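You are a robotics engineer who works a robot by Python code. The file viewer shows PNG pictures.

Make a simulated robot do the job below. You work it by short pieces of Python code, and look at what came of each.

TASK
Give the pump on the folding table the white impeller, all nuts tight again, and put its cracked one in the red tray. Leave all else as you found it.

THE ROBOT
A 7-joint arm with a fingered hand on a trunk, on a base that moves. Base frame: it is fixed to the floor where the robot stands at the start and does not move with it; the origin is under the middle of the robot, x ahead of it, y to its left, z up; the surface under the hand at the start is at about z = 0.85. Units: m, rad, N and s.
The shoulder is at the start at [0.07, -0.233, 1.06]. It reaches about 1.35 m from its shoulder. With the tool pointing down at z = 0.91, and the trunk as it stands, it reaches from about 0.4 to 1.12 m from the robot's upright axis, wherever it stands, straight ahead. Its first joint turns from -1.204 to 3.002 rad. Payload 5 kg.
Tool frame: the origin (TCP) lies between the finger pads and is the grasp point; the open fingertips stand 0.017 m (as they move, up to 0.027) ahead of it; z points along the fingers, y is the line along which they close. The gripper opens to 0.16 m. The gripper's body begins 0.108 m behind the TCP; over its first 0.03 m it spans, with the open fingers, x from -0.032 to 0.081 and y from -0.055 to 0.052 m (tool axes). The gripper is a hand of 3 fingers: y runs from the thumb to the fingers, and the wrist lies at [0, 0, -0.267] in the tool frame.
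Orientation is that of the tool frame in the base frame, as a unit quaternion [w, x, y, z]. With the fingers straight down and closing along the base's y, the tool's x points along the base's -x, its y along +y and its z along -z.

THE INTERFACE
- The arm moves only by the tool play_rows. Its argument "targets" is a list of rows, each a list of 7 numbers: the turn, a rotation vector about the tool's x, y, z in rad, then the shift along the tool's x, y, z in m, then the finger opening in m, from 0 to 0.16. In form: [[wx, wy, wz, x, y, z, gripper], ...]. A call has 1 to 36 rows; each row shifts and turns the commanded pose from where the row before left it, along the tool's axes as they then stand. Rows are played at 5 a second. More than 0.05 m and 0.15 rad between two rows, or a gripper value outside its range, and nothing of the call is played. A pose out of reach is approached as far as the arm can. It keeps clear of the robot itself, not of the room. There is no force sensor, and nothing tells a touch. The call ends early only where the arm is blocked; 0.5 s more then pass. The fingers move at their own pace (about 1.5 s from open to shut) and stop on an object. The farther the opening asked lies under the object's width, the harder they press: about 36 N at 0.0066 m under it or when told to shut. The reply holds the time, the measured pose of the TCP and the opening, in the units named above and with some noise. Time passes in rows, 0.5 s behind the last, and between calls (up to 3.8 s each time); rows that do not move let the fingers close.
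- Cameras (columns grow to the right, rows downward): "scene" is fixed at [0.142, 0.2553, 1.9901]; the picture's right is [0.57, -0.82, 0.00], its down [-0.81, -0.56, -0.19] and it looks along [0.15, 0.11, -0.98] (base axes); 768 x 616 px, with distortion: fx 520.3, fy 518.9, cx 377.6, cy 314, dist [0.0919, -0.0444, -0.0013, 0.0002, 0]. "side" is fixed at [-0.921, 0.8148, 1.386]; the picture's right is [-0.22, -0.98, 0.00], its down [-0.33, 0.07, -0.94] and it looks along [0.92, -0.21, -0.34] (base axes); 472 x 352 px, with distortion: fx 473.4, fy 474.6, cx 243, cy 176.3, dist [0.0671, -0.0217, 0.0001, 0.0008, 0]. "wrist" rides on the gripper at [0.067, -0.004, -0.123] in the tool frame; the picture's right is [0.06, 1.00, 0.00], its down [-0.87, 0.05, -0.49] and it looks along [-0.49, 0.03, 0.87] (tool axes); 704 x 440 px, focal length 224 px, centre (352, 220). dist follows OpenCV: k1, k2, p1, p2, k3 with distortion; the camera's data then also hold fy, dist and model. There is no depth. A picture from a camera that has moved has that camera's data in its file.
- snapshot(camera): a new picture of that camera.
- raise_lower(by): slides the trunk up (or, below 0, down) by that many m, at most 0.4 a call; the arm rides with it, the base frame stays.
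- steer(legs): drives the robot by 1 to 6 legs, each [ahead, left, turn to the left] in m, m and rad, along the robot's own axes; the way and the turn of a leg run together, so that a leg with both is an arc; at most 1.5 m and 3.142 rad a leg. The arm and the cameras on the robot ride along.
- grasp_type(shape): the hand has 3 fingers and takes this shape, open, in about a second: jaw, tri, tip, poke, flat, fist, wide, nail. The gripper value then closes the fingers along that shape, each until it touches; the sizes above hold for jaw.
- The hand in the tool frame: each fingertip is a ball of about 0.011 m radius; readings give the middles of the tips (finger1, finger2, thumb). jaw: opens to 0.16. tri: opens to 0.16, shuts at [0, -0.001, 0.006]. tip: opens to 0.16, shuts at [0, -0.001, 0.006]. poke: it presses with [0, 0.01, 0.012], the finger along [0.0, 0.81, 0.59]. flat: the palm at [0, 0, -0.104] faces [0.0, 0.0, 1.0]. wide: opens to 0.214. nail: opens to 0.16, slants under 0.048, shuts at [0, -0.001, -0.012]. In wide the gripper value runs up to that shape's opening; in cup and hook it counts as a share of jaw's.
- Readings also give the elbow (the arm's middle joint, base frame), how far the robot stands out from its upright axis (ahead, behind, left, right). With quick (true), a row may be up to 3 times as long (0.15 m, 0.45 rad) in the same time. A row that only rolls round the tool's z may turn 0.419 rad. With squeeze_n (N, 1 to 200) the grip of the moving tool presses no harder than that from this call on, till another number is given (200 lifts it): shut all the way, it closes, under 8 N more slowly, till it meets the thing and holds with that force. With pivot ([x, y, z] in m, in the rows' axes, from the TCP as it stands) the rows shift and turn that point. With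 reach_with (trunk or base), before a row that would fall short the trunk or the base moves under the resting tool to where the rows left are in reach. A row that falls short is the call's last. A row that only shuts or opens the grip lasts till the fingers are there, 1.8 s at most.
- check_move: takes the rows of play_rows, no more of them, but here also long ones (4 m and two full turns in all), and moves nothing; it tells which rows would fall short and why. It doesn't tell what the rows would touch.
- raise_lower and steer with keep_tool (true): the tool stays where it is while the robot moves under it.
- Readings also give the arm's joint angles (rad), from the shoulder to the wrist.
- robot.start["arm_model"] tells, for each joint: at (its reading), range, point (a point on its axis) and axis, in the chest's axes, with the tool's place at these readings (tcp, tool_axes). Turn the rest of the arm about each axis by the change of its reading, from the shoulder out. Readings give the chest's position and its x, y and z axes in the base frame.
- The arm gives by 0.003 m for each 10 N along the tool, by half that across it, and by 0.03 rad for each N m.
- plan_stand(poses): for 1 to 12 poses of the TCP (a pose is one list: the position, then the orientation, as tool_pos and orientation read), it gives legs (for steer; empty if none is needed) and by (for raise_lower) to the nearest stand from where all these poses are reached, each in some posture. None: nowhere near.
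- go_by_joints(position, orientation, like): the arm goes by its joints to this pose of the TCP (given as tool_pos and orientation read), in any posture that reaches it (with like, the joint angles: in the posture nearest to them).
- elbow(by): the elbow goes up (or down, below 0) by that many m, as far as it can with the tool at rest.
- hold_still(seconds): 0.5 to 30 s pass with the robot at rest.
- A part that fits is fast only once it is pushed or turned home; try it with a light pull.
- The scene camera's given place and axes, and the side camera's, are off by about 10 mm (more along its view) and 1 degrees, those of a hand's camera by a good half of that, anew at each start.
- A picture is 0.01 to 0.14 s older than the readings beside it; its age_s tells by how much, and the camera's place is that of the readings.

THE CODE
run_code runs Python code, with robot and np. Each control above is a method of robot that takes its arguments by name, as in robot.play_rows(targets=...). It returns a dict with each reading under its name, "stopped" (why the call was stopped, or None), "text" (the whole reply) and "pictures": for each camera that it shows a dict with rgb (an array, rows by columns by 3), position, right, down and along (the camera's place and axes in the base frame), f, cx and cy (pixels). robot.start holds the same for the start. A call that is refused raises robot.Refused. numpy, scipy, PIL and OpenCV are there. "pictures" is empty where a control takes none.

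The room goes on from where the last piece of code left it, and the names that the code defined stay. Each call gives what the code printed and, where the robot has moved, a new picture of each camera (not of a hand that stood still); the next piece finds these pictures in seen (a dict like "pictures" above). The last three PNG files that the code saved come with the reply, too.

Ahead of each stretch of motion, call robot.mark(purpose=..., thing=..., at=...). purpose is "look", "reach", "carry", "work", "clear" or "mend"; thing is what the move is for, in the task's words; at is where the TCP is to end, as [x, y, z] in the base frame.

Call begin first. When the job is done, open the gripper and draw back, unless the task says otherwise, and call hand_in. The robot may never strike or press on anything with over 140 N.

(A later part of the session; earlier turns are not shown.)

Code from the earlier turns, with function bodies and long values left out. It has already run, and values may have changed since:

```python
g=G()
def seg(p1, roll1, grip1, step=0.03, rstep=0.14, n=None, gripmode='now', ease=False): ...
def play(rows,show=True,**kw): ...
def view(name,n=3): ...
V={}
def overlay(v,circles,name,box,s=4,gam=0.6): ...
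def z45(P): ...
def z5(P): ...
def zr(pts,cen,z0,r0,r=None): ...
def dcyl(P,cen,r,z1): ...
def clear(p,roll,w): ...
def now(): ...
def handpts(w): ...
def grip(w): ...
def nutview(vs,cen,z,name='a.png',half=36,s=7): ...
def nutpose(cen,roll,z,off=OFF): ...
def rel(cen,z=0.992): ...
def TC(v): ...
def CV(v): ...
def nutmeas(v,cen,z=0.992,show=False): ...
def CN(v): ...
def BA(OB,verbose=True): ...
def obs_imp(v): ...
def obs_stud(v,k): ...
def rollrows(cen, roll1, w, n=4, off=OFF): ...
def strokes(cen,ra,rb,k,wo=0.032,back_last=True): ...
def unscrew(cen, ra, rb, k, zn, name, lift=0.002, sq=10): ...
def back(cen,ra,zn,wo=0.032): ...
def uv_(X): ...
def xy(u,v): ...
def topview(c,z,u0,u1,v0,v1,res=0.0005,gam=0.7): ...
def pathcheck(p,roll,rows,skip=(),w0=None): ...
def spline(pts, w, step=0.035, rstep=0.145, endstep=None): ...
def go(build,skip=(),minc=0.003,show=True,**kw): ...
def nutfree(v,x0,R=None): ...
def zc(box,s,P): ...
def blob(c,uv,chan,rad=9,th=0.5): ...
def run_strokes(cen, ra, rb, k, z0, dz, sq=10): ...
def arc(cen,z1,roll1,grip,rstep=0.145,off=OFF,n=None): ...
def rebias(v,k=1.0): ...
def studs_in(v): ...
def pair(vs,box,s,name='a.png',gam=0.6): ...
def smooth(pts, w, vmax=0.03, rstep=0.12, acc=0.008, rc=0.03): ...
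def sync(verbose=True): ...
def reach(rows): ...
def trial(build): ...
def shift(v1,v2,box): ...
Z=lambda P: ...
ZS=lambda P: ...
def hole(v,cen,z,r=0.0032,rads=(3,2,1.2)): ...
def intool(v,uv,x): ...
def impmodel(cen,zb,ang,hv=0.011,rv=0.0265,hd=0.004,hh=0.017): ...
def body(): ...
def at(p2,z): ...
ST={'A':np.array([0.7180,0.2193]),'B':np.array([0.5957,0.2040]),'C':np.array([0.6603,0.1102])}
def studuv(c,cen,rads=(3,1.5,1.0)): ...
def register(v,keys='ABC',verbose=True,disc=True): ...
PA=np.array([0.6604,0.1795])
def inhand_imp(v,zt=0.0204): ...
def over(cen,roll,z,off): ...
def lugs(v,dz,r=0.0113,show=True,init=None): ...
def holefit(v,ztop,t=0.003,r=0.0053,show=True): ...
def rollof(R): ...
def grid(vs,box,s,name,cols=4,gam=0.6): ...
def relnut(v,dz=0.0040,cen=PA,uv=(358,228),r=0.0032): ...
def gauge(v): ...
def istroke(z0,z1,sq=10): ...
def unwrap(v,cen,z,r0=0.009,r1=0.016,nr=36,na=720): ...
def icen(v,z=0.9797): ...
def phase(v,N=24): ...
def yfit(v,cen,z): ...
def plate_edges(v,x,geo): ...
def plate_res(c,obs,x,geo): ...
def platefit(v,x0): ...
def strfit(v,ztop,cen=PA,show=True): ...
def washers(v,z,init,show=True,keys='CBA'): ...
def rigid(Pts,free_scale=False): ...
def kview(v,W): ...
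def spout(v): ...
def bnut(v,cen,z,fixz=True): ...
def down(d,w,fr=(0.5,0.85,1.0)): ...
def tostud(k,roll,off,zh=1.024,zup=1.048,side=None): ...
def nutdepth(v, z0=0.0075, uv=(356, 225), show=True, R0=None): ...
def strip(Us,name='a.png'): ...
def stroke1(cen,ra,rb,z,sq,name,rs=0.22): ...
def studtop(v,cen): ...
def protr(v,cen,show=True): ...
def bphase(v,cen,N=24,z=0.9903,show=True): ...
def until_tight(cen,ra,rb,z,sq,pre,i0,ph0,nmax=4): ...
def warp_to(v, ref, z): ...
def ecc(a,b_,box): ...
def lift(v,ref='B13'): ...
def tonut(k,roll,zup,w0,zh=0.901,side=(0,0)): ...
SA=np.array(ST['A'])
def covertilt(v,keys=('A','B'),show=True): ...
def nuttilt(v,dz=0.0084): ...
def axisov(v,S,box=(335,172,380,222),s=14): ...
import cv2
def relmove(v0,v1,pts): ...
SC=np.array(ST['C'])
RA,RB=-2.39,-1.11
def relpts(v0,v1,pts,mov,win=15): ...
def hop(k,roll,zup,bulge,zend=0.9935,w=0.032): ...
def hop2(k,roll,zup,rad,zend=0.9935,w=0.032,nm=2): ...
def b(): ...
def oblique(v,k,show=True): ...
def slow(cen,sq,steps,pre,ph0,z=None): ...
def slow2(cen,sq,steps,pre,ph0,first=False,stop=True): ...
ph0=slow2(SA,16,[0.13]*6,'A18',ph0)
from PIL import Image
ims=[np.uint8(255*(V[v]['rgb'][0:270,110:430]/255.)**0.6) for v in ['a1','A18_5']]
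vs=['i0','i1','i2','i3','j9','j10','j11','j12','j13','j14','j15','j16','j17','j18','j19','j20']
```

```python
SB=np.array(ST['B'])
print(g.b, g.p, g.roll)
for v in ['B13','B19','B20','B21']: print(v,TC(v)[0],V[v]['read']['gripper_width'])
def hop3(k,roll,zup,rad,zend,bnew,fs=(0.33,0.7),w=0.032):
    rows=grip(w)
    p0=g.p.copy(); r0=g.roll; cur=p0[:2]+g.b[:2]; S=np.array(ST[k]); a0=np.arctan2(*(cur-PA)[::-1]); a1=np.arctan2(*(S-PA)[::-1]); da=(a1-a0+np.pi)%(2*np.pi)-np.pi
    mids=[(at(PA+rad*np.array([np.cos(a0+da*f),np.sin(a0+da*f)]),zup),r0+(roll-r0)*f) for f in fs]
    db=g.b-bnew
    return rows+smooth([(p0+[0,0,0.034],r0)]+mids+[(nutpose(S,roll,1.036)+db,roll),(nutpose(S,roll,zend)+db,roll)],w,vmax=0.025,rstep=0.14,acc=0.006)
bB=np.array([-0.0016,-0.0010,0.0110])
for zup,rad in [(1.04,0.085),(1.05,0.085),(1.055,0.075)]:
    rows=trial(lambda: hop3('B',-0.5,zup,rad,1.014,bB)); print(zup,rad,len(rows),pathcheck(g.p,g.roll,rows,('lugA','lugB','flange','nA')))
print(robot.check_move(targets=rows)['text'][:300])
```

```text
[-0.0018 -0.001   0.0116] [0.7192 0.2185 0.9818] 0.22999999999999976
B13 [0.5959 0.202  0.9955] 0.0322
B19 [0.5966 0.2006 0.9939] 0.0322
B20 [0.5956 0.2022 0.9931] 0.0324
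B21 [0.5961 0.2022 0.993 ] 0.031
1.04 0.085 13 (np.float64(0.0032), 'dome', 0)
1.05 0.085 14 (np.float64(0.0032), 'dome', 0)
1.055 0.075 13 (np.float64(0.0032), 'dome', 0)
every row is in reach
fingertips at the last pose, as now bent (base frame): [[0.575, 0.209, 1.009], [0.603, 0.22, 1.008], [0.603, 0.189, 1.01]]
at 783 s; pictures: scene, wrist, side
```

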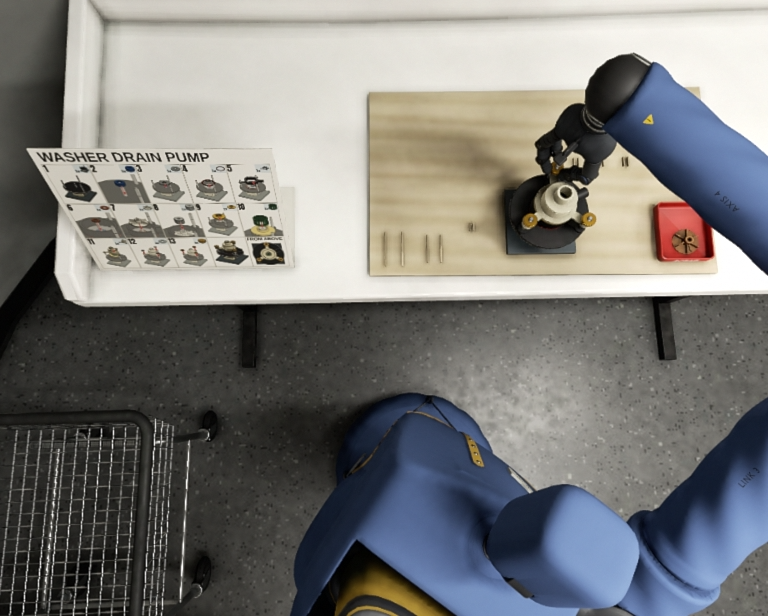

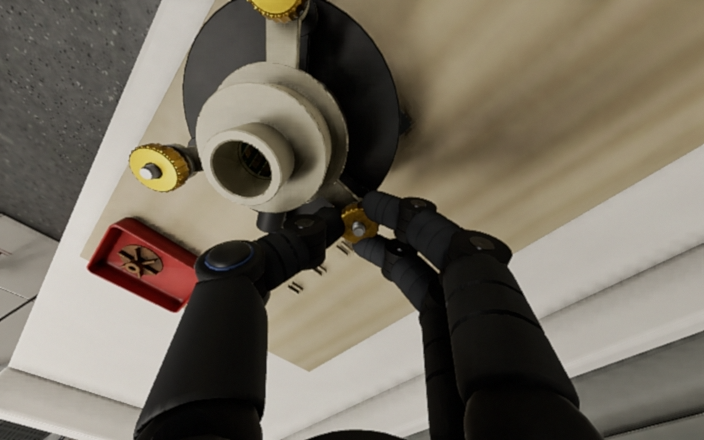

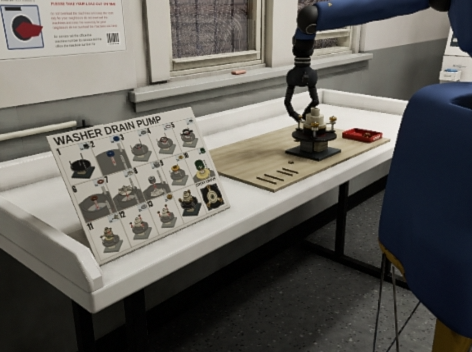

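```python
robot.mark(purpose='clear',thing='second brass nut',at=[*SA,1.03])
r=play(grip(0.032)); view('A19',4); protr('A19',SA); U,phA=bphase('A19',SA); covertilt('A19',('A','C'))
print('true turn since A16 (mod rib)',(phA-0.108)%0.2618,'commanded',1.26%0.2618)
robot.mark(purpose='reach',thing='first brass nut',at=[*SB,0.993])
r=go(lambda: hop3('B',-0.5,1.05,0.086,1.014,bB)[1:],skip=('lugA','lugB','flange','nA'),minc=0.0025)
g.b=bB.copy()
view('B22',4); print(TC('B22')[0],g.p+g.b); protr('B22',SB); bphase('B22',SB)
```

```text
t 784.7 pos [0.7165, 0.2168, 0.9939] cmd [0.7192 0.2185 0.9818] roll 0.23 dR [ 0.004  0.002 -0.005] w 0.0328 stop None
  tips [[0.0147, 0.0264, 0.0059], [-0.0158, 0.0272, 0.0062], [0.0001, -0.0278, 0.0053]] q [2.281, -0.049, -1.951, 1.478, -1.223, 0.74, 1.756]
A19 roll 0.24 stud out mm 7.31 0.06 0.4 stud in tool [-0.6  2.   2.7]
A19 roll 0.236 phase world 0.101 tool 0.127 amp 5.2
A19 shift [-0.5  0.1  0.3] spout [-0.09  2.15] 11.31 0.05 49 flange [ 0.44 -0.78] 43.6 0.46 38
true turn since A16 (mod rib) 0.2548580926046179 commanded 0.2128000000000001
rows 13 clearance (np.float64(0.0034), 'dome', 0)
t 787.6 pos [0.5944, 0.2032, 1.0138] cmd [0.5981 0.2031 1.003 ] roll -0.5 dR [ 0.004  0.001 -0.011] w 0.033 stop None
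  tips [[0.0147, 0.0264, 0.0059], [-0.0158, 0.0272, 0.0062], [0.0001, -0.0278, 0.0053]] q [2.402, 0.031, -1.88, 1.778, -1.098, 0.75, 1.312]
[0.5951 0.2035 1.0139] [0.5965 0.2021 1.014 ]
B22 roll -0.49 stud out mm 9.26 0.13 0.18 stud in tool [-0.5  0.2 23.4]
B22 roll -0.489 phase world 0.078 tool 0.043 amp 4.6
at 788 s; pictures: scene, wrist, side
```

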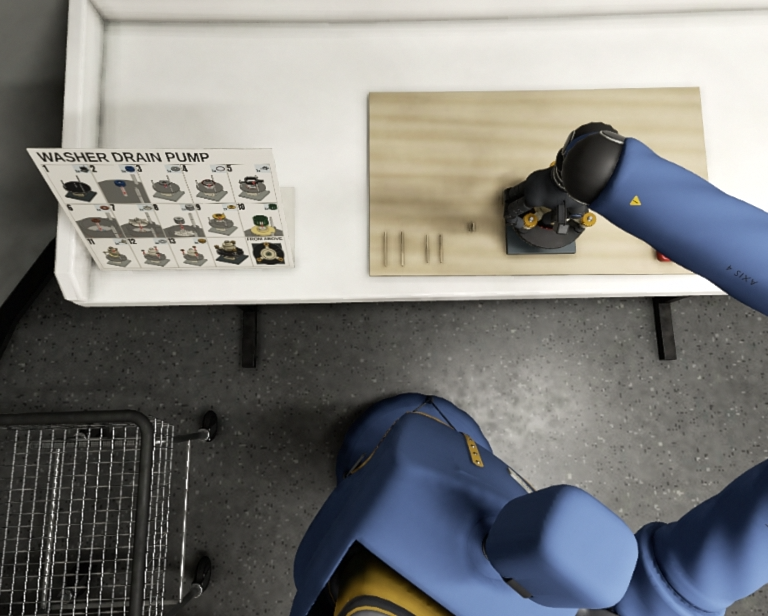

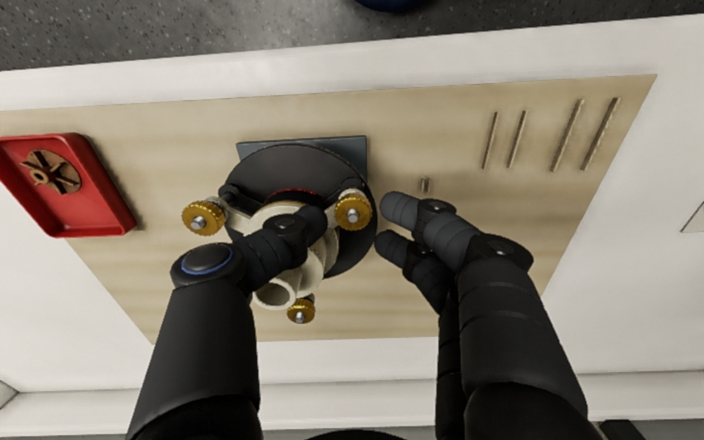

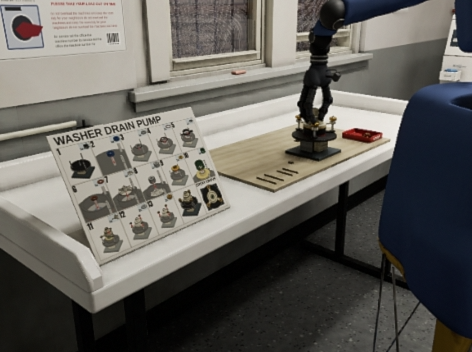

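```python
g.b=g.b+g.R@[0.0005,0.0016,0]
p1=nutpose(SB,-0.5,0.9922); p0=g.p.copy(); rows=[]
for f,h in ((0.7,0.4),(1.0,0.8),(1.0,1.0)): rows+=seg(np.r_[(p0+(p1-p0)*f)[:2],(p0+(p1-p0)*h)[2]],g.roll,0.032,n=1)
r=play(rows); view('B23',4); protr('B23',SB); U,ph0=bphase('B23',SB); protr('B21',SB); bphase('B21',SB); print(TC('B23')[0])
oblique('B23','C'); 
for v in ['b2','B21']:
    try: oblique(v,'A')
    except Exception as e: print(e)
robot.mark(purpose='work',thing='first brass nut',at=[*SB,0.992])
ph0=slow2(SB,16,[0.13]*10,'B24',ph0,first=True)
```

```text
t 788.5 pos [0.5963, 0.2024, 0.9919] cmd [0.5993 0.2019 0.9812] roll -0.5 dR [ 0.004  0.001 -0.011] w 0.033 stop None
  tips [[0.0147, 0.0264, 0.0059], [-0.0158, 0.0272, 0.0062], [0.0001, -0.0278, 0.0053]] q [2.382, 0.03, -1.895, 1.801, -1.072, 0.717, 1.333]
B23 roll -0.49 stud out mm 8.05 0.09 0.18 stud in tool [-0.2  2.3  1.6]
B23 roll -0.488 phase world 0.071 tool 0.035 amp 7.2
B21 roll -0.49 stud out mm 8.1 0.11 0.12 stud in tool [-0.8  2.1  2.5]
B21 roll -0.489 phase world 0.074 tool 0.039 amp 7.4
[0.5966 0.2023 0.9921]
B23 C view 48 deg hole edge 6.88 far rim 6.72 err 0.05 0.45 0.26
cannot unpack non-iterable NoneType object
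cannot unpack non-iterable NoneType object
B24_0 roll -0.367 w 0.0173 knurl step 0.054 total 0.054 [[0.0144, 0.0182, 0.0066], [-0.0153, 0.0174, 0.0056], [0.0, -0.0198, 0.0054]] [0.5963, 0.2023, 0.9919]
B24_1 roll -0.234 w 0.0174 knurl step 0.132 total 0.185 [[0.0144, 0.0182, 0.0066], [-0.0153, 0.0174, 0.0056], [0.0, -0.0198, 0.0054]] [0.5948, 0.2022, 0.9921]
B24_2 roll -0.103 w 0.0173 knurl step 0.114 total 0.299 [[0.0144, 0.0182, 0.0066], [-0.0153, 0.0174, 0.0056], [0.0, -0.0198, 0.0054]] [0.595, 0.2021, 0.992]
B24_3 roll 0.021 w 0.0173 knurl step 0.103 total 0.402 [[0.0144, 0.0182, 0.0066], [-0.0153, 0.0174, 0.0056], [0.0, -0.0198, 0.0054]] [0.5948, 0.2021, 0.992]
B24_4 roll 0.152 w 0.0171 knurl step 0.12 total 0.523 [[0.0144, 0.0182, 0.0066], [-0.0153, 0.0174, 0.0056], [0.0, -0.0198, 0.0054]] [0.5944, 0.2018, 0.9919]
B24_5 roll 0.284 w 0.0168 knurl step 0.097 total 0.62 [[0.0144, 0.0182, 0.0066], [-0.0153, 0.0174, 0.0056], [0.0, -0.0198, 0.0054]] [0.5947, 0.2007, 0.9919]
B24_6 roll 0.413 w 0.0168 knurl step 0.135 total 0.755 [[0.0144, 0.0182, 0.0066], [-0.0153, 0.0174, 0.0056], [0.0, -0.0198, 0.0054]] [0.5944, 0.2008, 0.992]
B24_7 roll 0.546 w 0.015 knurl step 0.087 total 0.842 [[0.0156, 0.0158, 0.0053], [-0.0151, 0.0122, 0.0049], [0.0005, -0.0177, 0.0038]] [0.5944, 0.2007, 0.9942]
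B24_8 roll 0.678 w 0.0143 knurl step 0.078 total 0.92 [[0.0154, 0.0158, 0.0035], [-0.0151, 0.0122, 0.0049], [0.0005, -0.0177, 0.0038]] [0.5941, 0.2007, 0.9941]
B24_9 roll 0.803 w 0.0143 knurl step 0.114 total 1.034 [[0.0154, 0.0158, 0.0035], [-0.0151, 0.0122, 0.0049], [-0.0014, -0.0161, 0.0035]] [0.5931, 0.1996, 0.9934]
at 795 s; pictures: scene, wrist, side, a.png, b.png
```

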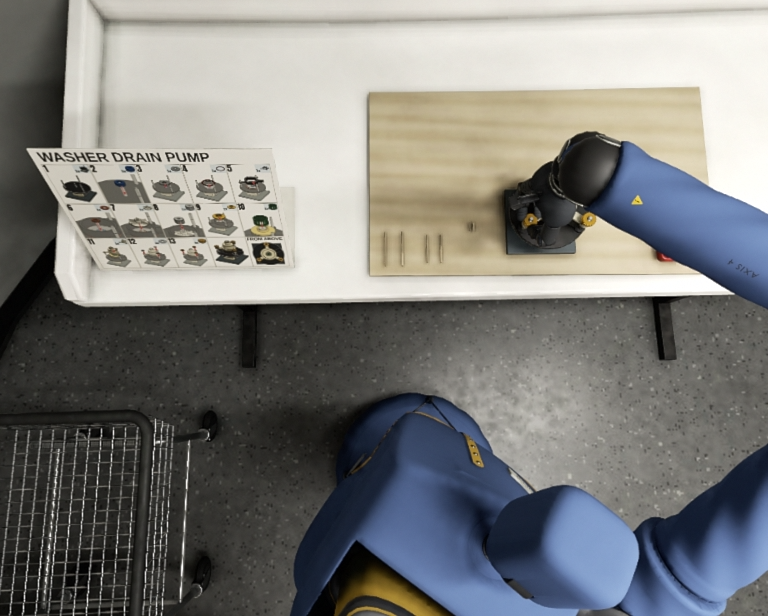

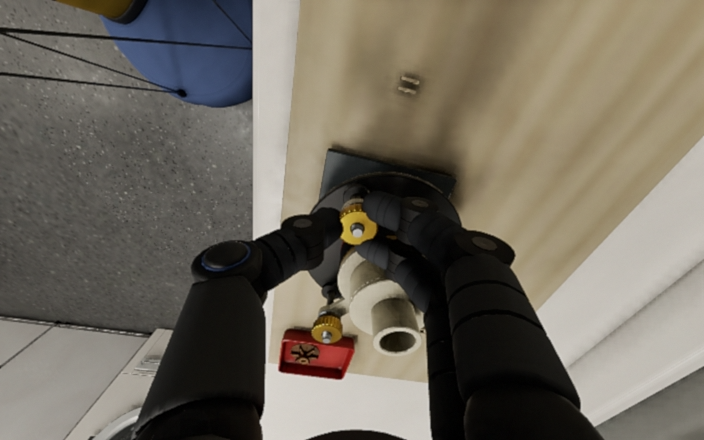

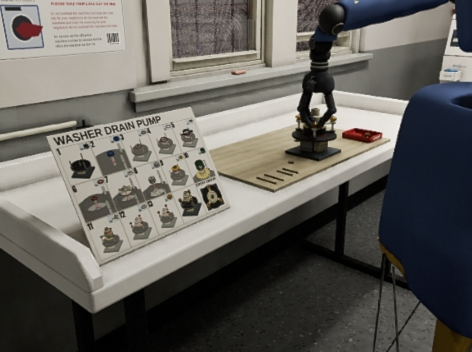

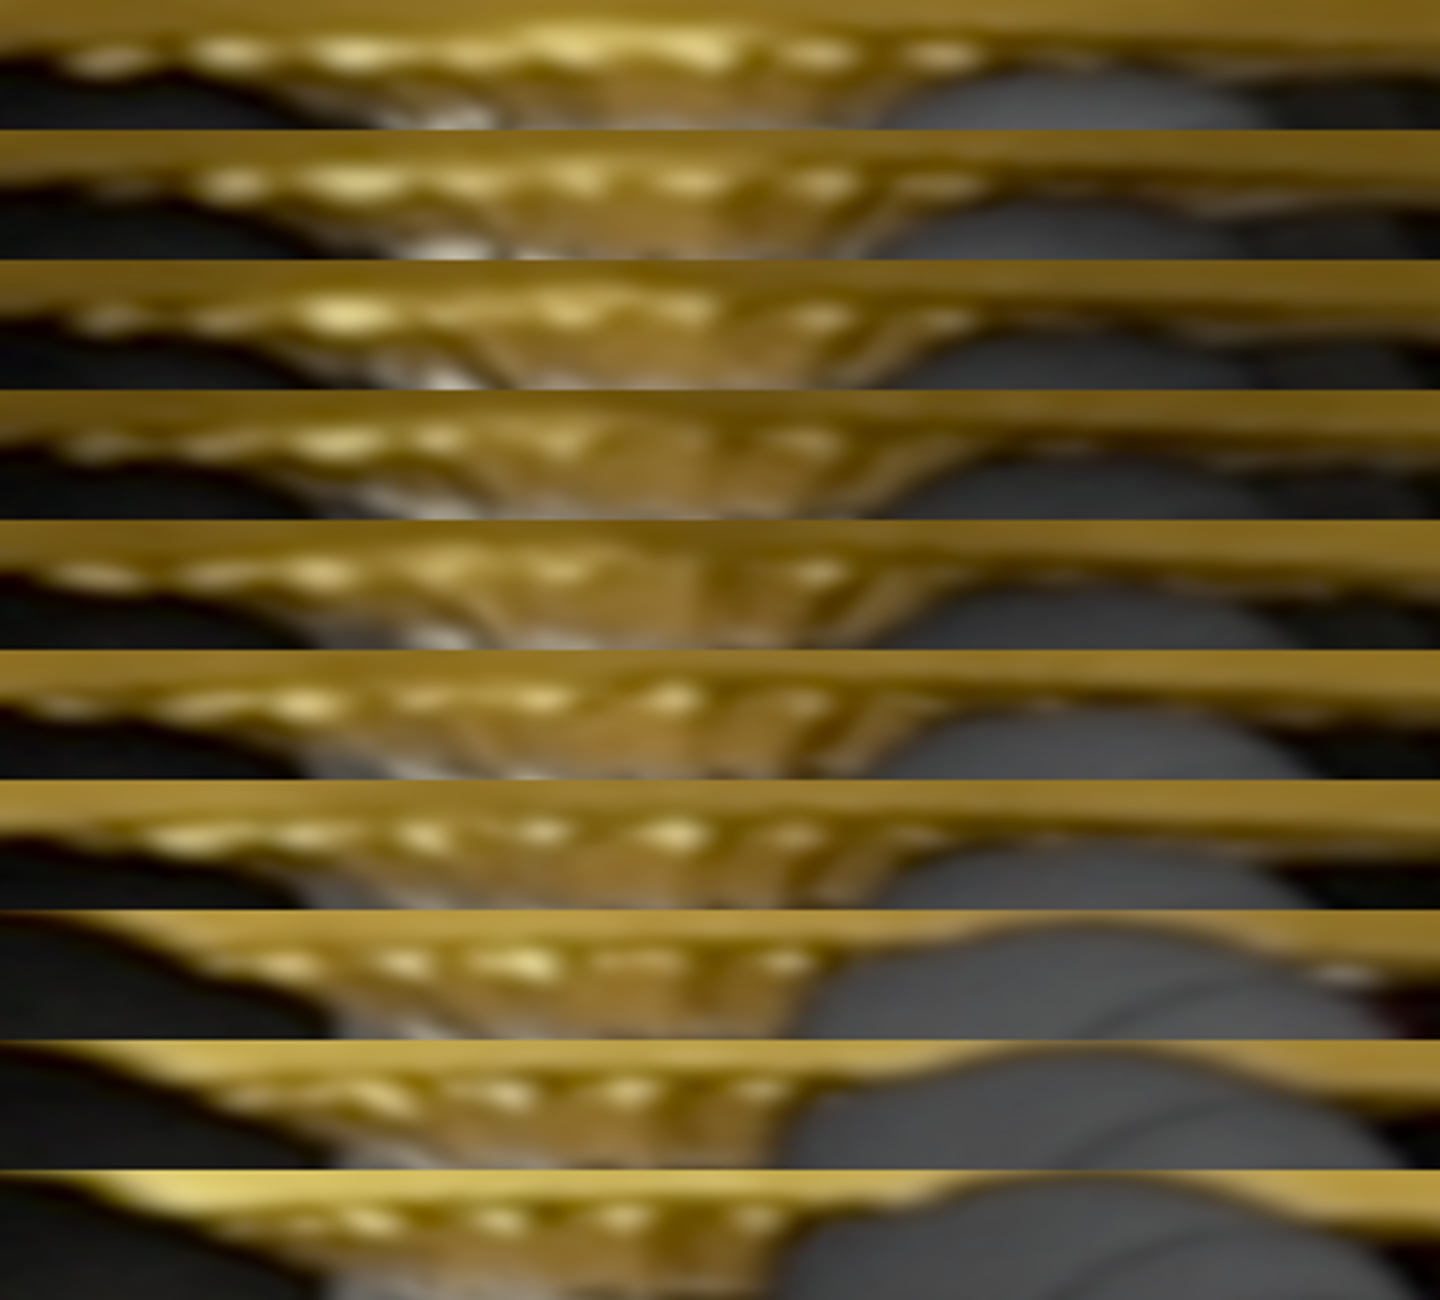

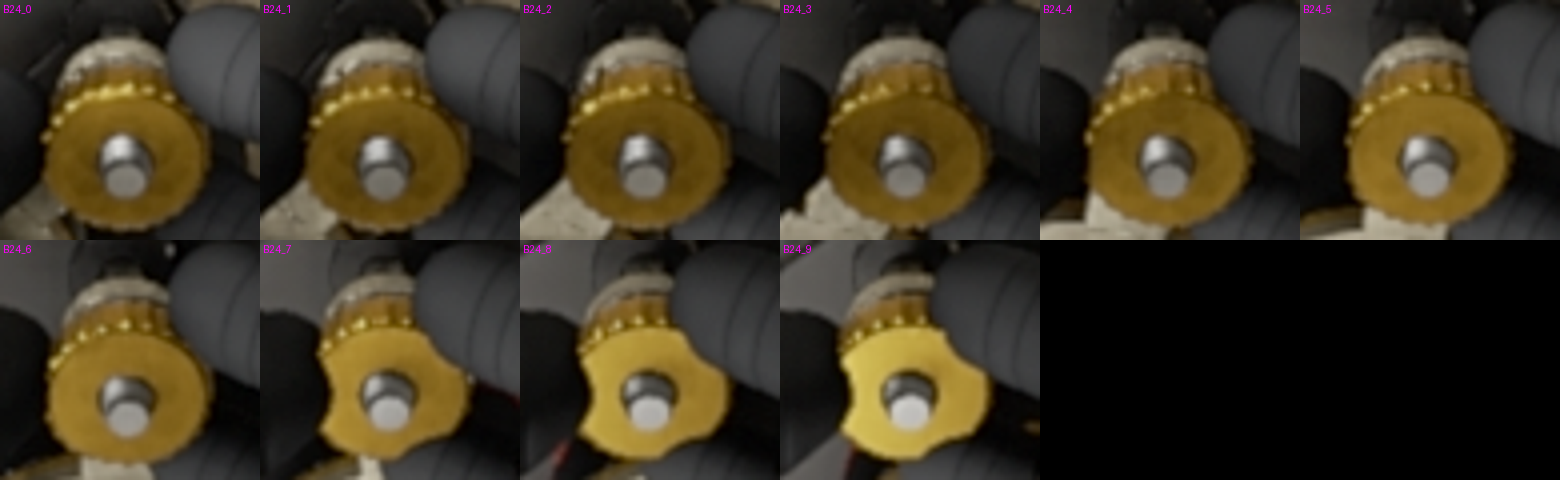

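```python
g.b[2]+=0.0003
r=play(back(SB,-0.5,0.9918),quick=True)
view('B25',4); protr('B25',SB); U,ph0=bphase('B25',SB); print(TC('B25')[0]); oblique('B25','C')
try: lift('B23'); lift('B25')
except Exception as e: print(e)
ph0=slow2(SB,16,[0.13]*8,'B26',ph0,first=True)
```

```text
t 797.6 pos [0.5957, 0.2009, 0.9915] cmd [0.5993 0.2019 0.9805] roll -0.5 dR [ 0.     0.    -0.001] w 0.0331 stop None
  tips [[0.0148, 0.0258, 0.0056], [-0.0145, 0.027, 0.0062], [0.0004, -0.0281, 0.0044]] q [2.424, 0.017, -1.948, 1.808, -0.993, 0.742, 1.351]
B25 roll -0.5 stud out mm 8.37 0.08 0.15 stud in tool [-0.9  2.6  1.5]
B25 roll -0.499 phase world 0.14 tool 0.115 amp 6.4
[0.5958 0.2007 0.992 ]
B25 C view 48 deg hole edge 6.83 far rim 6.67 err 0.05 0.33 0.24
B23 lug C vs its stud px [ 6.24 -2.26] spout vs stud A [-3.04 -0.7 ]
B25 lug C vs its stud px [-0.9  -4.08] spout vs stud A [-3.05 -0.87]
B26_0 roll -0.363 w 0.0185 knurl step 0.073 total 0.073 [[0.0144, 0.0171, 0.0064], [-0.0151, 0.0191, 0.0055], [-0.001, -0.0199, 0.0038]] [0.5952, 0.2009, 0.991]
B26_1 roll -0.24 w 0.0182 knurl step 0.108 total 0.18 [[0.0144, 0.0171, 0.0064], [-0.0151, 0.0191, 0.0055], [-0.001, -0.0199, 0.0038]] [0.5952, 0.2017, 0.9911]
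B26_2 roll -0.106 w 0.0182 knurl step 0.121 total 0.302 [[0.0144, 0.0171, 0.0064], [-0.0151, 0.0191, 0.0055], [-0.001, -0.0199, 0.0038]] [0.595, 0.2017, 0.9911]
B26_3 roll 0.021 w 0.0182 knurl step 0.103 total 0.404 [[0.0144, 0.0171, 0.0064], [-0.0151, 0.0191, 0.0055], [-0.001, -0.0199, 0.0038]] [0.5942, 0.2012, 0.9913]
B26_4 roll 0.153 w 0.0181 knurl step 0.1 total 0.504 [[0.0144, 0.0171, 0.0064], [-0.0151, 0.0191, 0.0055], [-0.001, -0.0199, 0.0038]] [0.594, 0.2013, 0.9914]
B26_5 roll 0.283 w 0.0181 knurl step 0.102 total 0.606 [[0.0146, 0.0165, 0.0058], [-0.0151, 0.0191, 0.0055], [-0.001, -0.0199, 0.0038]] [0.593, 0.2021, 0.9922]
B26_6 roll 0.412 w 0.0179 knurl step 0.042 total 0.648 [[0.0142, 0.0181, 0.0057], [-0.0147, 0.0174, 0.0061], [-0.001, -0.0199, 0.0038]] [0.5933, 0.202, 0.9921]
B26_7 roll 0.545 w 0.0164 knurl step 0.082 total 0.731 [[0.0151, 0.0149, 0.0045], [-0.0152, 0.0128, 0.0048], [0.0004, -0.0173, 0.0027]] [0.5942, 0.2012, 0.9929]
at 803 s; pictures: scene, wrist, side, a.png, b.png
```

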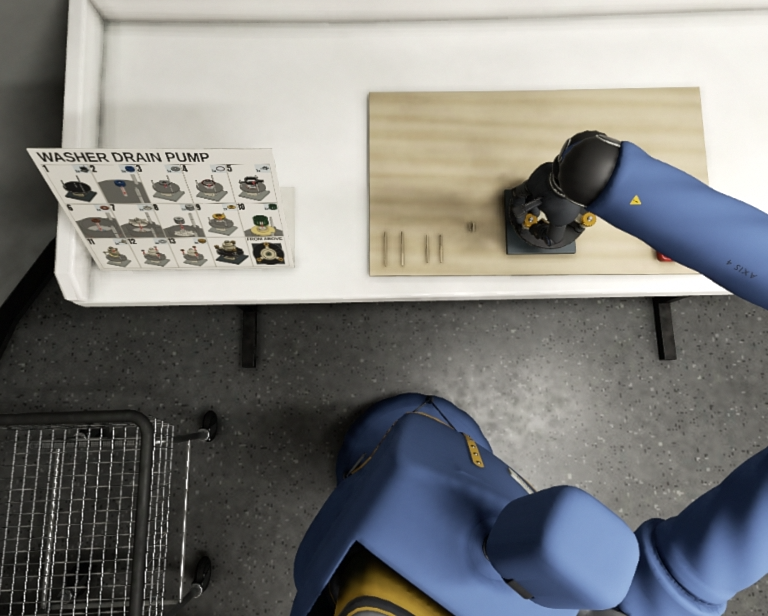

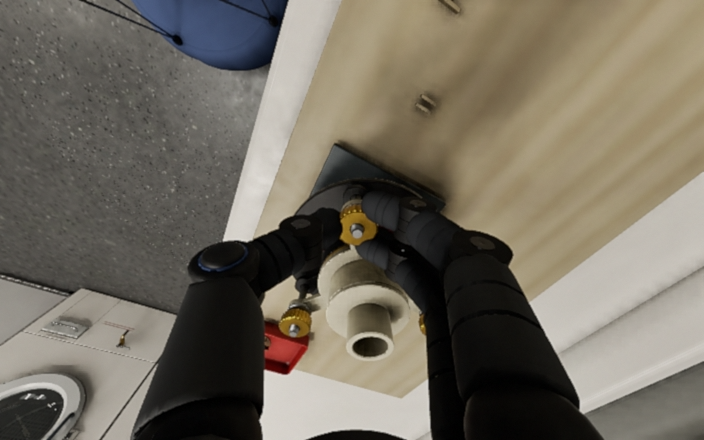

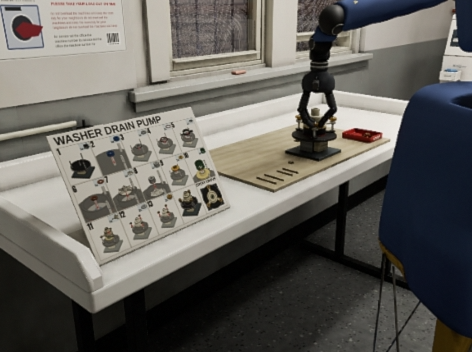

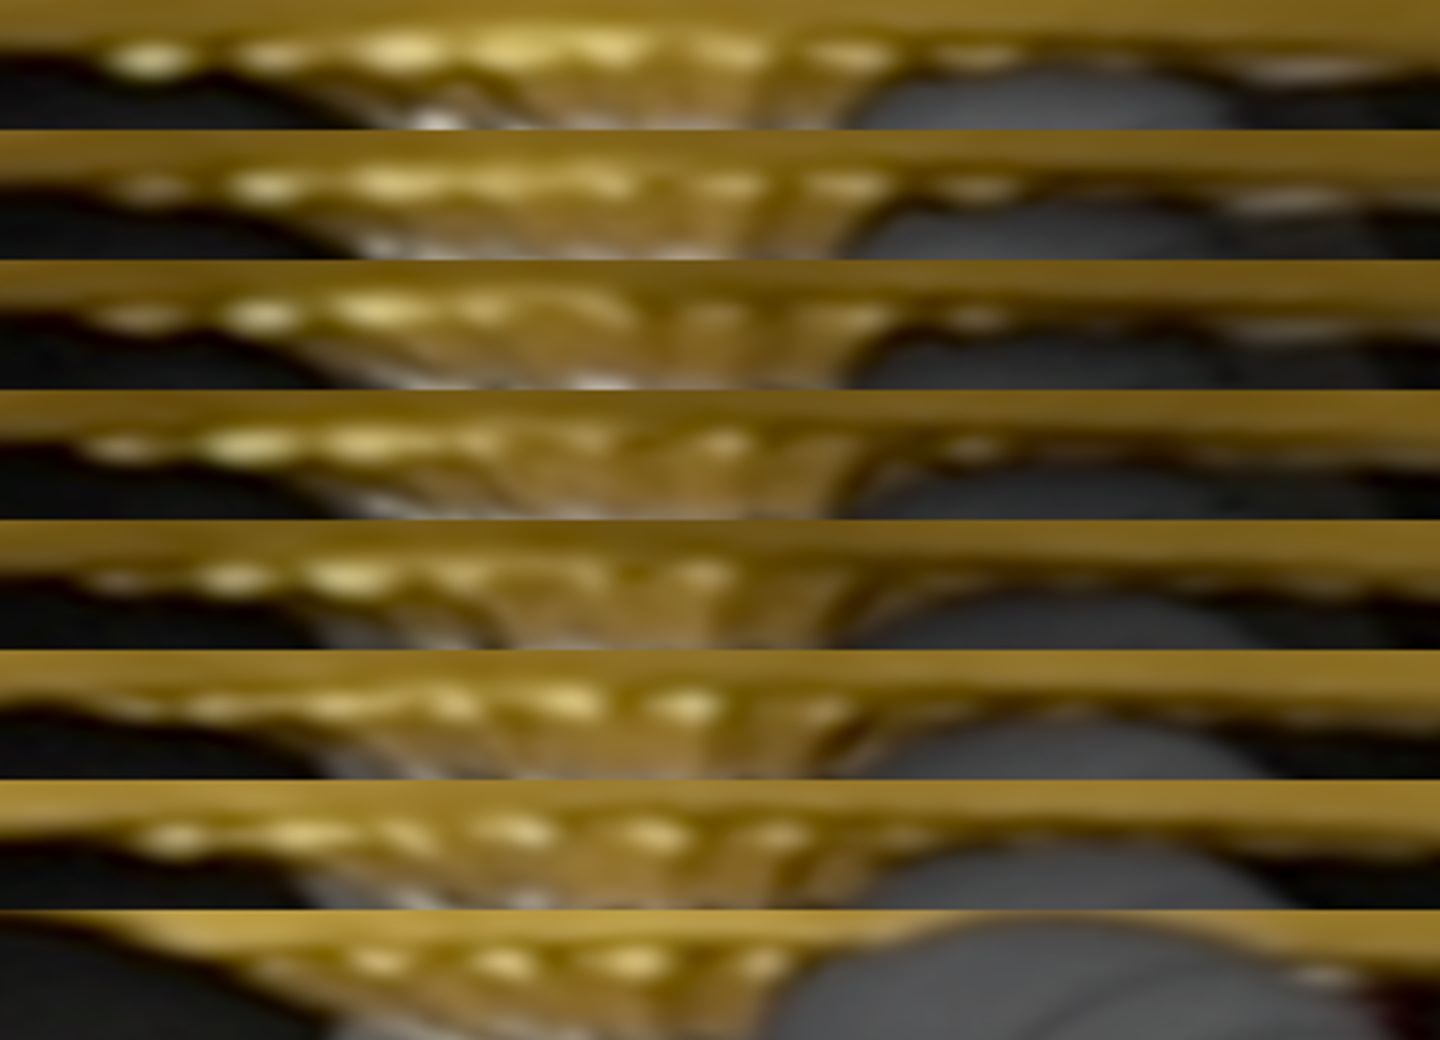

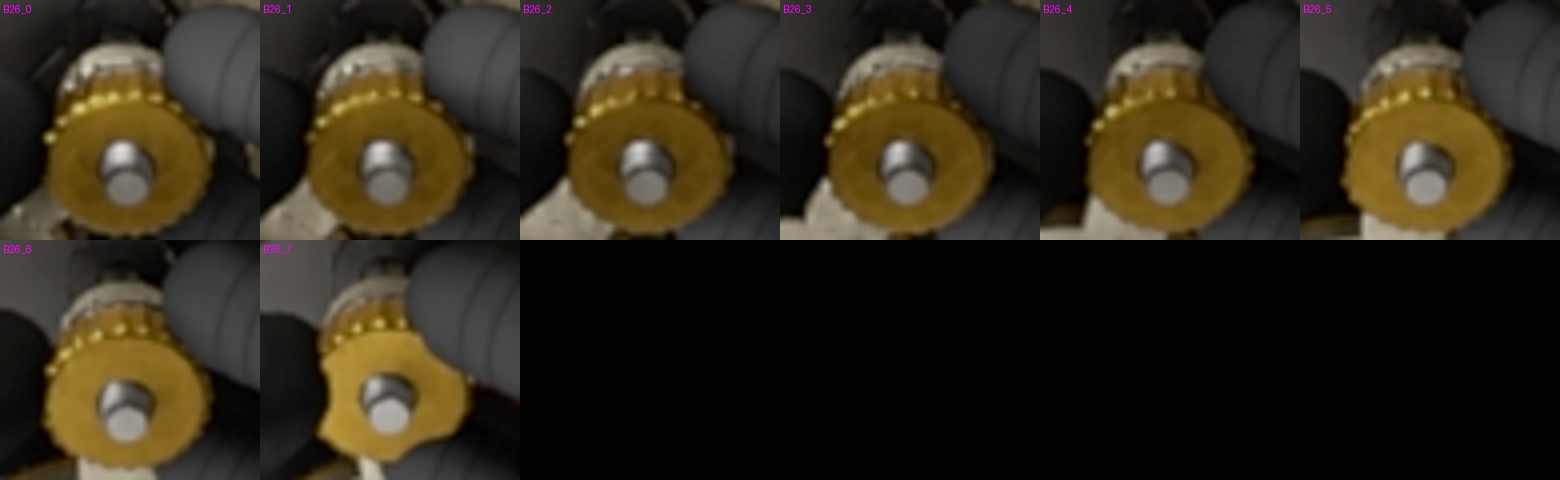

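```python
print(g.last["joints allow a turn about the tool's z of"], g.b)
bC2=np.array([-0.0030,-0.0002,0.0112])
for roll in (1.15,1.2):
  for zup,rad in [(1.04,0.09),(1.05,0.09),(1.06,0.08),(1.055,0.085)]:
    rows=trial(lambda: hop3('C',roll,zup,rad,1.014,bC2)); print(roll,zup,rad,len(rows),pathcheck(g.p,g.roll,rows,('lugC','lugB','flange','nB')))
def full():
    return hop3('C',1.15,1.055,0.085,1.014,bC2)+seg(nutpose(SC,1.15,0.992),1.15,0.032,n=1)+arc(SC,0.992,2.19,0.018)
rows=trial(full); print(len(rows),pathcheck(g.p,g.roll,rows,('lugC','lugB','flange','nB','nC')))
print(robot.check_move(targets=rows)['text'][:500])
```

```text
[0.698, -5.236] [-0.0028  0.0002  0.0113]
1.15 1.04 0.09 13 (np.float64(0.0054), 'dome', 12)
1.15 1.05 0.09 13 (np.float64(0.0054), 'dome', 12)
1.15 1.06 0.08 13 (np.float64(0.0054), 'dome', 12)
1.15 1.055 0.085 13 (np.float64(0.0054), 'dome', 12)
1.2 1.04 0.09 13 (np.float64(0.0056), 'spout', 6)
1.2 1.05 0.09 13 (np.float64(0.0066), 'dome', 12)
1.2 1.06 0.08 13 (np.float64(0.0066), 'dome', 12)
1.2 1.055 0.085 13 (np.float64(0.0066), 'dome', 12)
22 (np.float64(0.0051), 'dome', 13)
would fall short: row 17, 18, 19, 20, 21, 22 (row 17: joint 5, 7 at its end (1 is at the shoulder); short by 0.0 m and 0.087 rad; another posture of the arm reaches the last pose; with reach_with the robot looks for a place from which the rows are in reach)
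fingertips at the last pose, as now bent (base frame): [[0.677, 0.115, 0.987], [0.659, 0.091, 0.988], [0.643, 0.121, 0.989]]
at 803 s; pictures: scene, wrist, side
```

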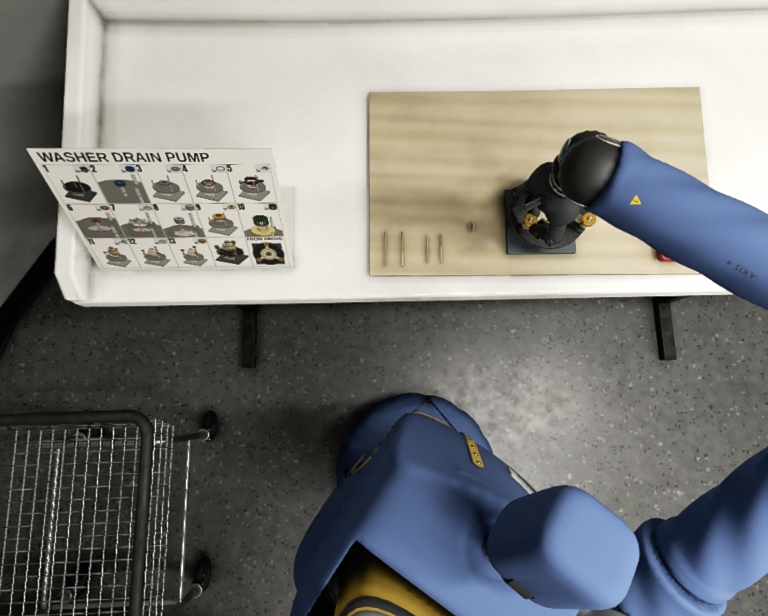

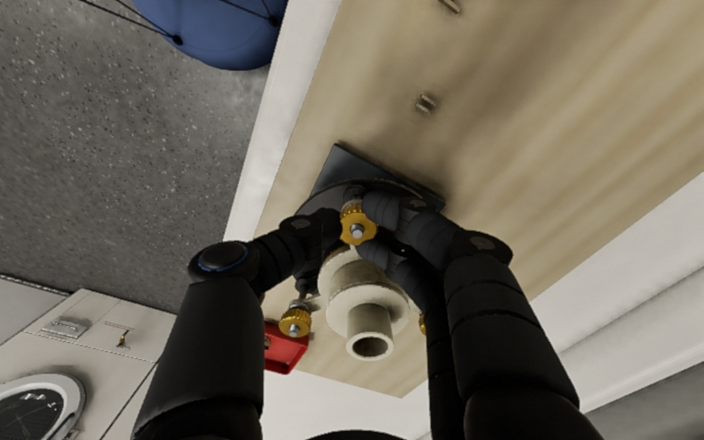

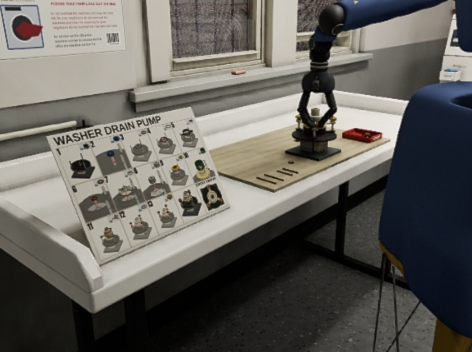

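```python
bC2=np.array([-0.0026,-0.0003,0.0115])
def hop4(k,roll,zup,rad,zend,bnew,w=0.032,rs=0.145):
    rows=grip(w)
    p0=g.p.copy(); r0=g.roll; cur=p0[:2]+g.b[:2]; S=np.array(ST[k]); a0=np.arctan2(*(cur-PA)[::-1]); a1=np.arctan2(*(S-PA)[::-1]); da=(a1-a0+np.pi)%(2*np.pi)-np.pi
    mids=[(at(PA+rad*np.array([np.cos(a0+da*f),np.sin(a0+da*f)]),zup),r0+(roll-r0)*fr) for f,fr in ((0.2,0.12),(0.5,0.5),(0.85,0.92))]
    db=g.b-bnew
    return rows+smooth([(p0+[0,0,0.036],r0)]+mids+[(nutpose(S,roll,1.036)+db,roll),(nutpose(S,roll,zend)+db,roll)],w,vmax=0.025,rstep=rs,acc=0.007)
for zup,rad in [(1.05,0.09),(1.06,0.08),(1.065,0.07),(1.07,0.06)]:
    rows=trial(lambda: hop4('C',RA,zup,rad,1.014,bC2)); print(zup,rad,len(rows),pathcheck(g.p,g.roll,rows,('lugC','lugB','flange','nB')),np.abs(np.array(rows)[:,2]).max())
print(robot.check_move(targets=rows)['text'][:300])
```

```text
1.05 0.09 26 (np.float64(0.0084), 'dome', 25) 0.14428402369809712
1.06 0.08 27 (np.float64(0.0084), 'dome', 26) 0.13909859786211443
1.065 0.07 27 (np.float64(0.0084), 'dome', 26) 0.13977231915553845
1.07 0.06 27 (np.float64(0.0084), 'dome', 26) 0.14085710137801866
every row is in reach
fingertips at the last pose, as now bent (base frame): [[0.662, 0.091, 1.009], [0.64, 0.112, 1.01], [0.672, 0.123, 1.011]]
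at 803 s; pictures: scene, wrist, side
```

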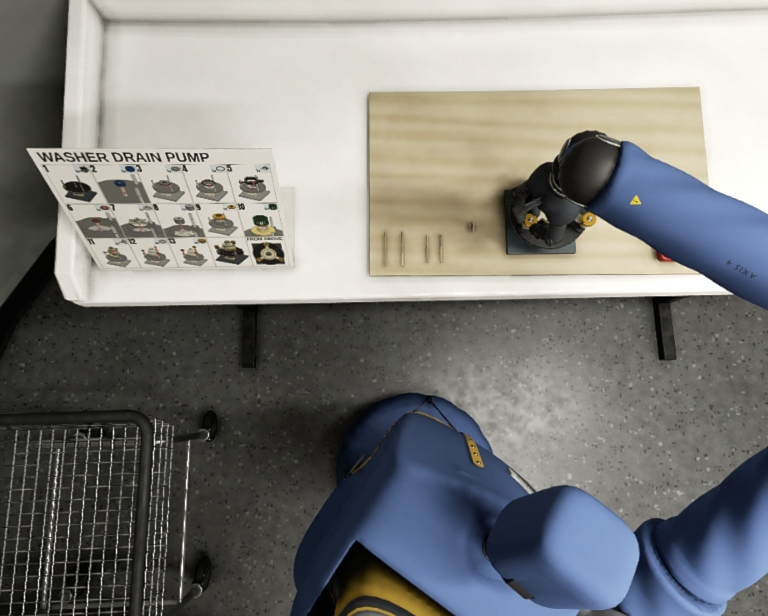

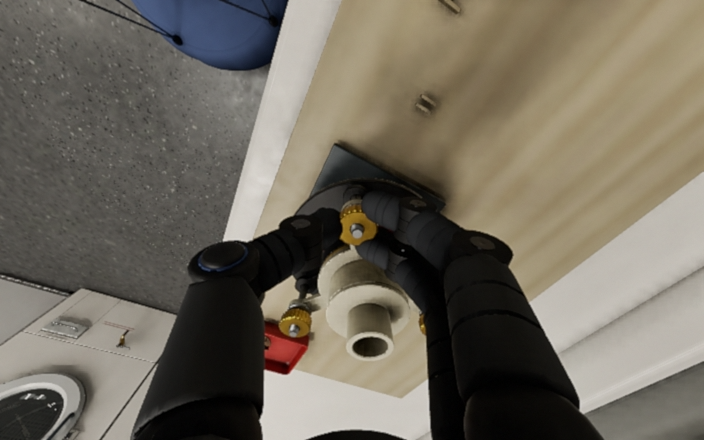

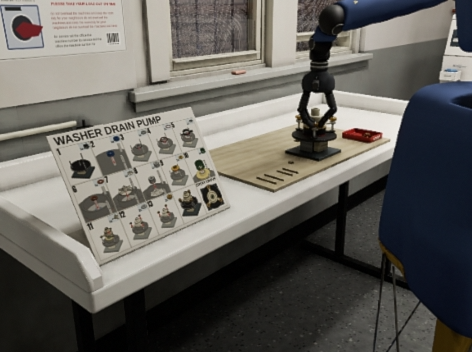

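```python
robot.mark(purpose='clear',thing='first brass nut',at=[*SB,1.03])
r=play(grip(0.032)); view('B27',4); protr('B27',SB); U,phB=bphase('B27',SB)
robot.mark(purpose='reach',thing='third brass nut',at=[*SC,0.992])
r=go(lambda: hop4('C',RA,1.055,0.082,1.014,bC2)[1:],skip=('lugC','lugB','flange','nB'),minc=0.003)
g.b=bC2.copy()
view('C16',4); print(TC('C16')[0],g.p+g.b); _,dd=protr('C16',SC); bphase('C16',SC); oblique('C16','A'); oblique('C7','A');oblique('C6','A')
```

```text
t 804.2 pos [0.5938, 0.2018, 0.9918] cmd [0.5973 0.202  0.9805] roll 0.54 dR [ 0.004  0.005 -0.007] w 0.0317 stop None
  tips [[0.0157, 0.0256, 0.0062], [-0.0154, 0.0263, 0.0062], [0.0003, -0.0283, 0.0052]] q [2.327, 0.042, -1.827, 1.792, -1.166, 0.686, 2.34]
B27 roll 0.55 stud out mm 6.06 0.07 0.37 stud in tool [-0.7  2.   1.5]
B27 roll 0.546 phase world 0.139 tool 0.117 amp 7.3
rows 25 clearance (np.float64(0.0084), 'dome', 24)
t 809.6 pos [0.6619, 0.111, 1.013] cmd [0.6643 0.112  1.0025] roll -2.39 dR [-0.001  0.003 -0.008] w 0.0322 stop None
  tips [[0.0157, 0.0256, 0.0062], [-0.0154, 0.0263, 0.0062], [0.0003, -0.0283, 0.0052]] q [2.559, 0.066, -2.211, 1.805, -0.794, 0.838, -0.63]
[0.6613 0.111  1.0129] [0.6617 0.1117 1.014 ]
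C16 roll -2.38 stud out mm 8.81 0.17 0.43 stud in tool [ 1.   0.8 22.4]
C16 roll -2.381 phase world 0.085 tool 0.109 amp 6.1
Traceback (most recent call last):
  File "code239", line 6, in <module>
    view('C16',4); print(TC('C16')[0],g.p+g.b); _,dd=protr('C16',SC); bphase('C16',SC); oblique('C16','A'); oblique('C7','A');oblique('C6','A')
                                                                                        ~~~~~~~^^^^^^^^^^^
  File "code226", line 11, in oblique
    s,e,n=best
    ^^^^^
TypeError: cannot unpack non-iterable NoneType object
at 810 s; pictures: scene, wrist, side
```

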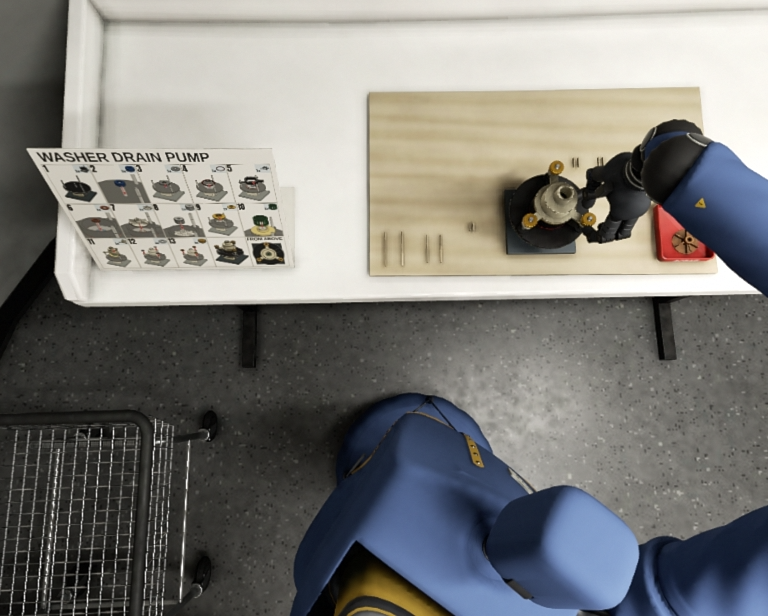

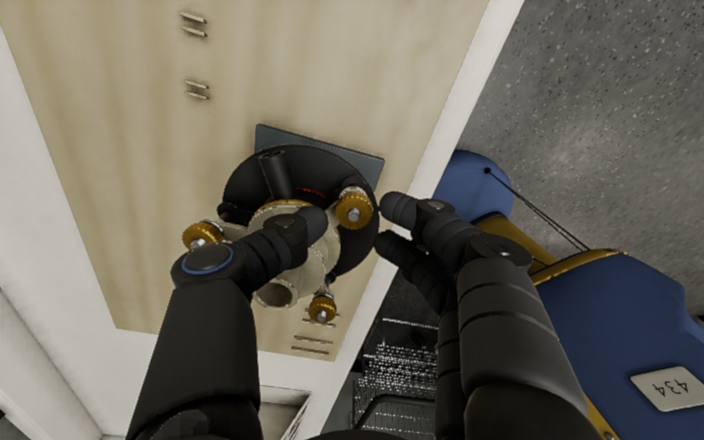

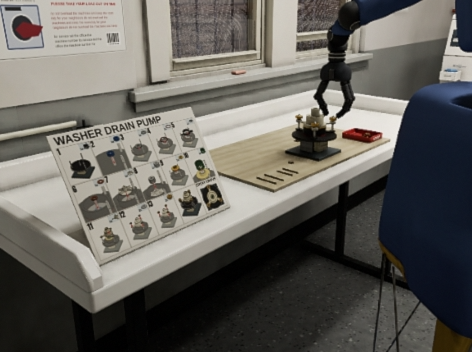

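```python
g.b=g.b+g.R@[-0.0007,0.0010,0]+[0,0,-0.0008]
p1=nutpose(SC,RA,0.9920); p0=g.p.copy(); rows=[]
for f,h in ((0.7,0.4),(1.0,0.8),(1.0,1.0)): rows+=seg(np.r_[(p0+(p1-p0)*f)[:2],(p0+(p1-p0)*h)[2]],g.roll,0.032,n=1)
r=play(rows); view('C17',4); protr('C17',SC); U,ph0=bphase('C17',SC); print(TC('C17')[0]); phC0=ph0
robot.mark(purpose='work',thing='third brass nut',at=[*SC,0.992])
ph0=slow2(SC,16,[0.13]*6,'C18',ph0,first=True)
```

```text
t 810.5 pos [0.6604, 0.1099, 0.9914] cmd [0.6655 0.1122 0.9813] roll -2.39 dR [-0.001  0.003 -0.011] w 0.0322 stop None
  tips [[0.0157, 0.0256, 0.0062], [-0.0154, 0.0263, 0.0062], [0.0003, -0.0283, 0.0052]] q [2.534, 0.066, -2.211, 1.822, -0.791, 0.801, -0.618]
C17 roll -2.38 stud out mm 7.96 0.09 0.27 stud in tool [0.4 0.9 1.6]
C17 roll -2.379 phase world 0.085 tool 0.108 amp 6.2
[0.6614 0.1104 0.9921]
C18_0 roll -2.253 w 0.0193 knurl step -0.008 total -0.008 [[0.0148, 0.0184, 0.0066], [-0.0154, 0.0172, 0.0063], [-0.0004, -0.0213, 0.0052]] [0.6609, 0.1102, 0.9911]
C18_1 roll -2.128 w 0.0183 knurl step 0.027 total 0.019 [[0.015, 0.0169, 0.0061], [-0.0154, 0.0172, 0.0063], [-0.0004, -0.0206, 0.0036]] [0.6624, 0.1108, 0.9912]
at 813 s; pictures: scene, wrist, side, a.png, b.png
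```

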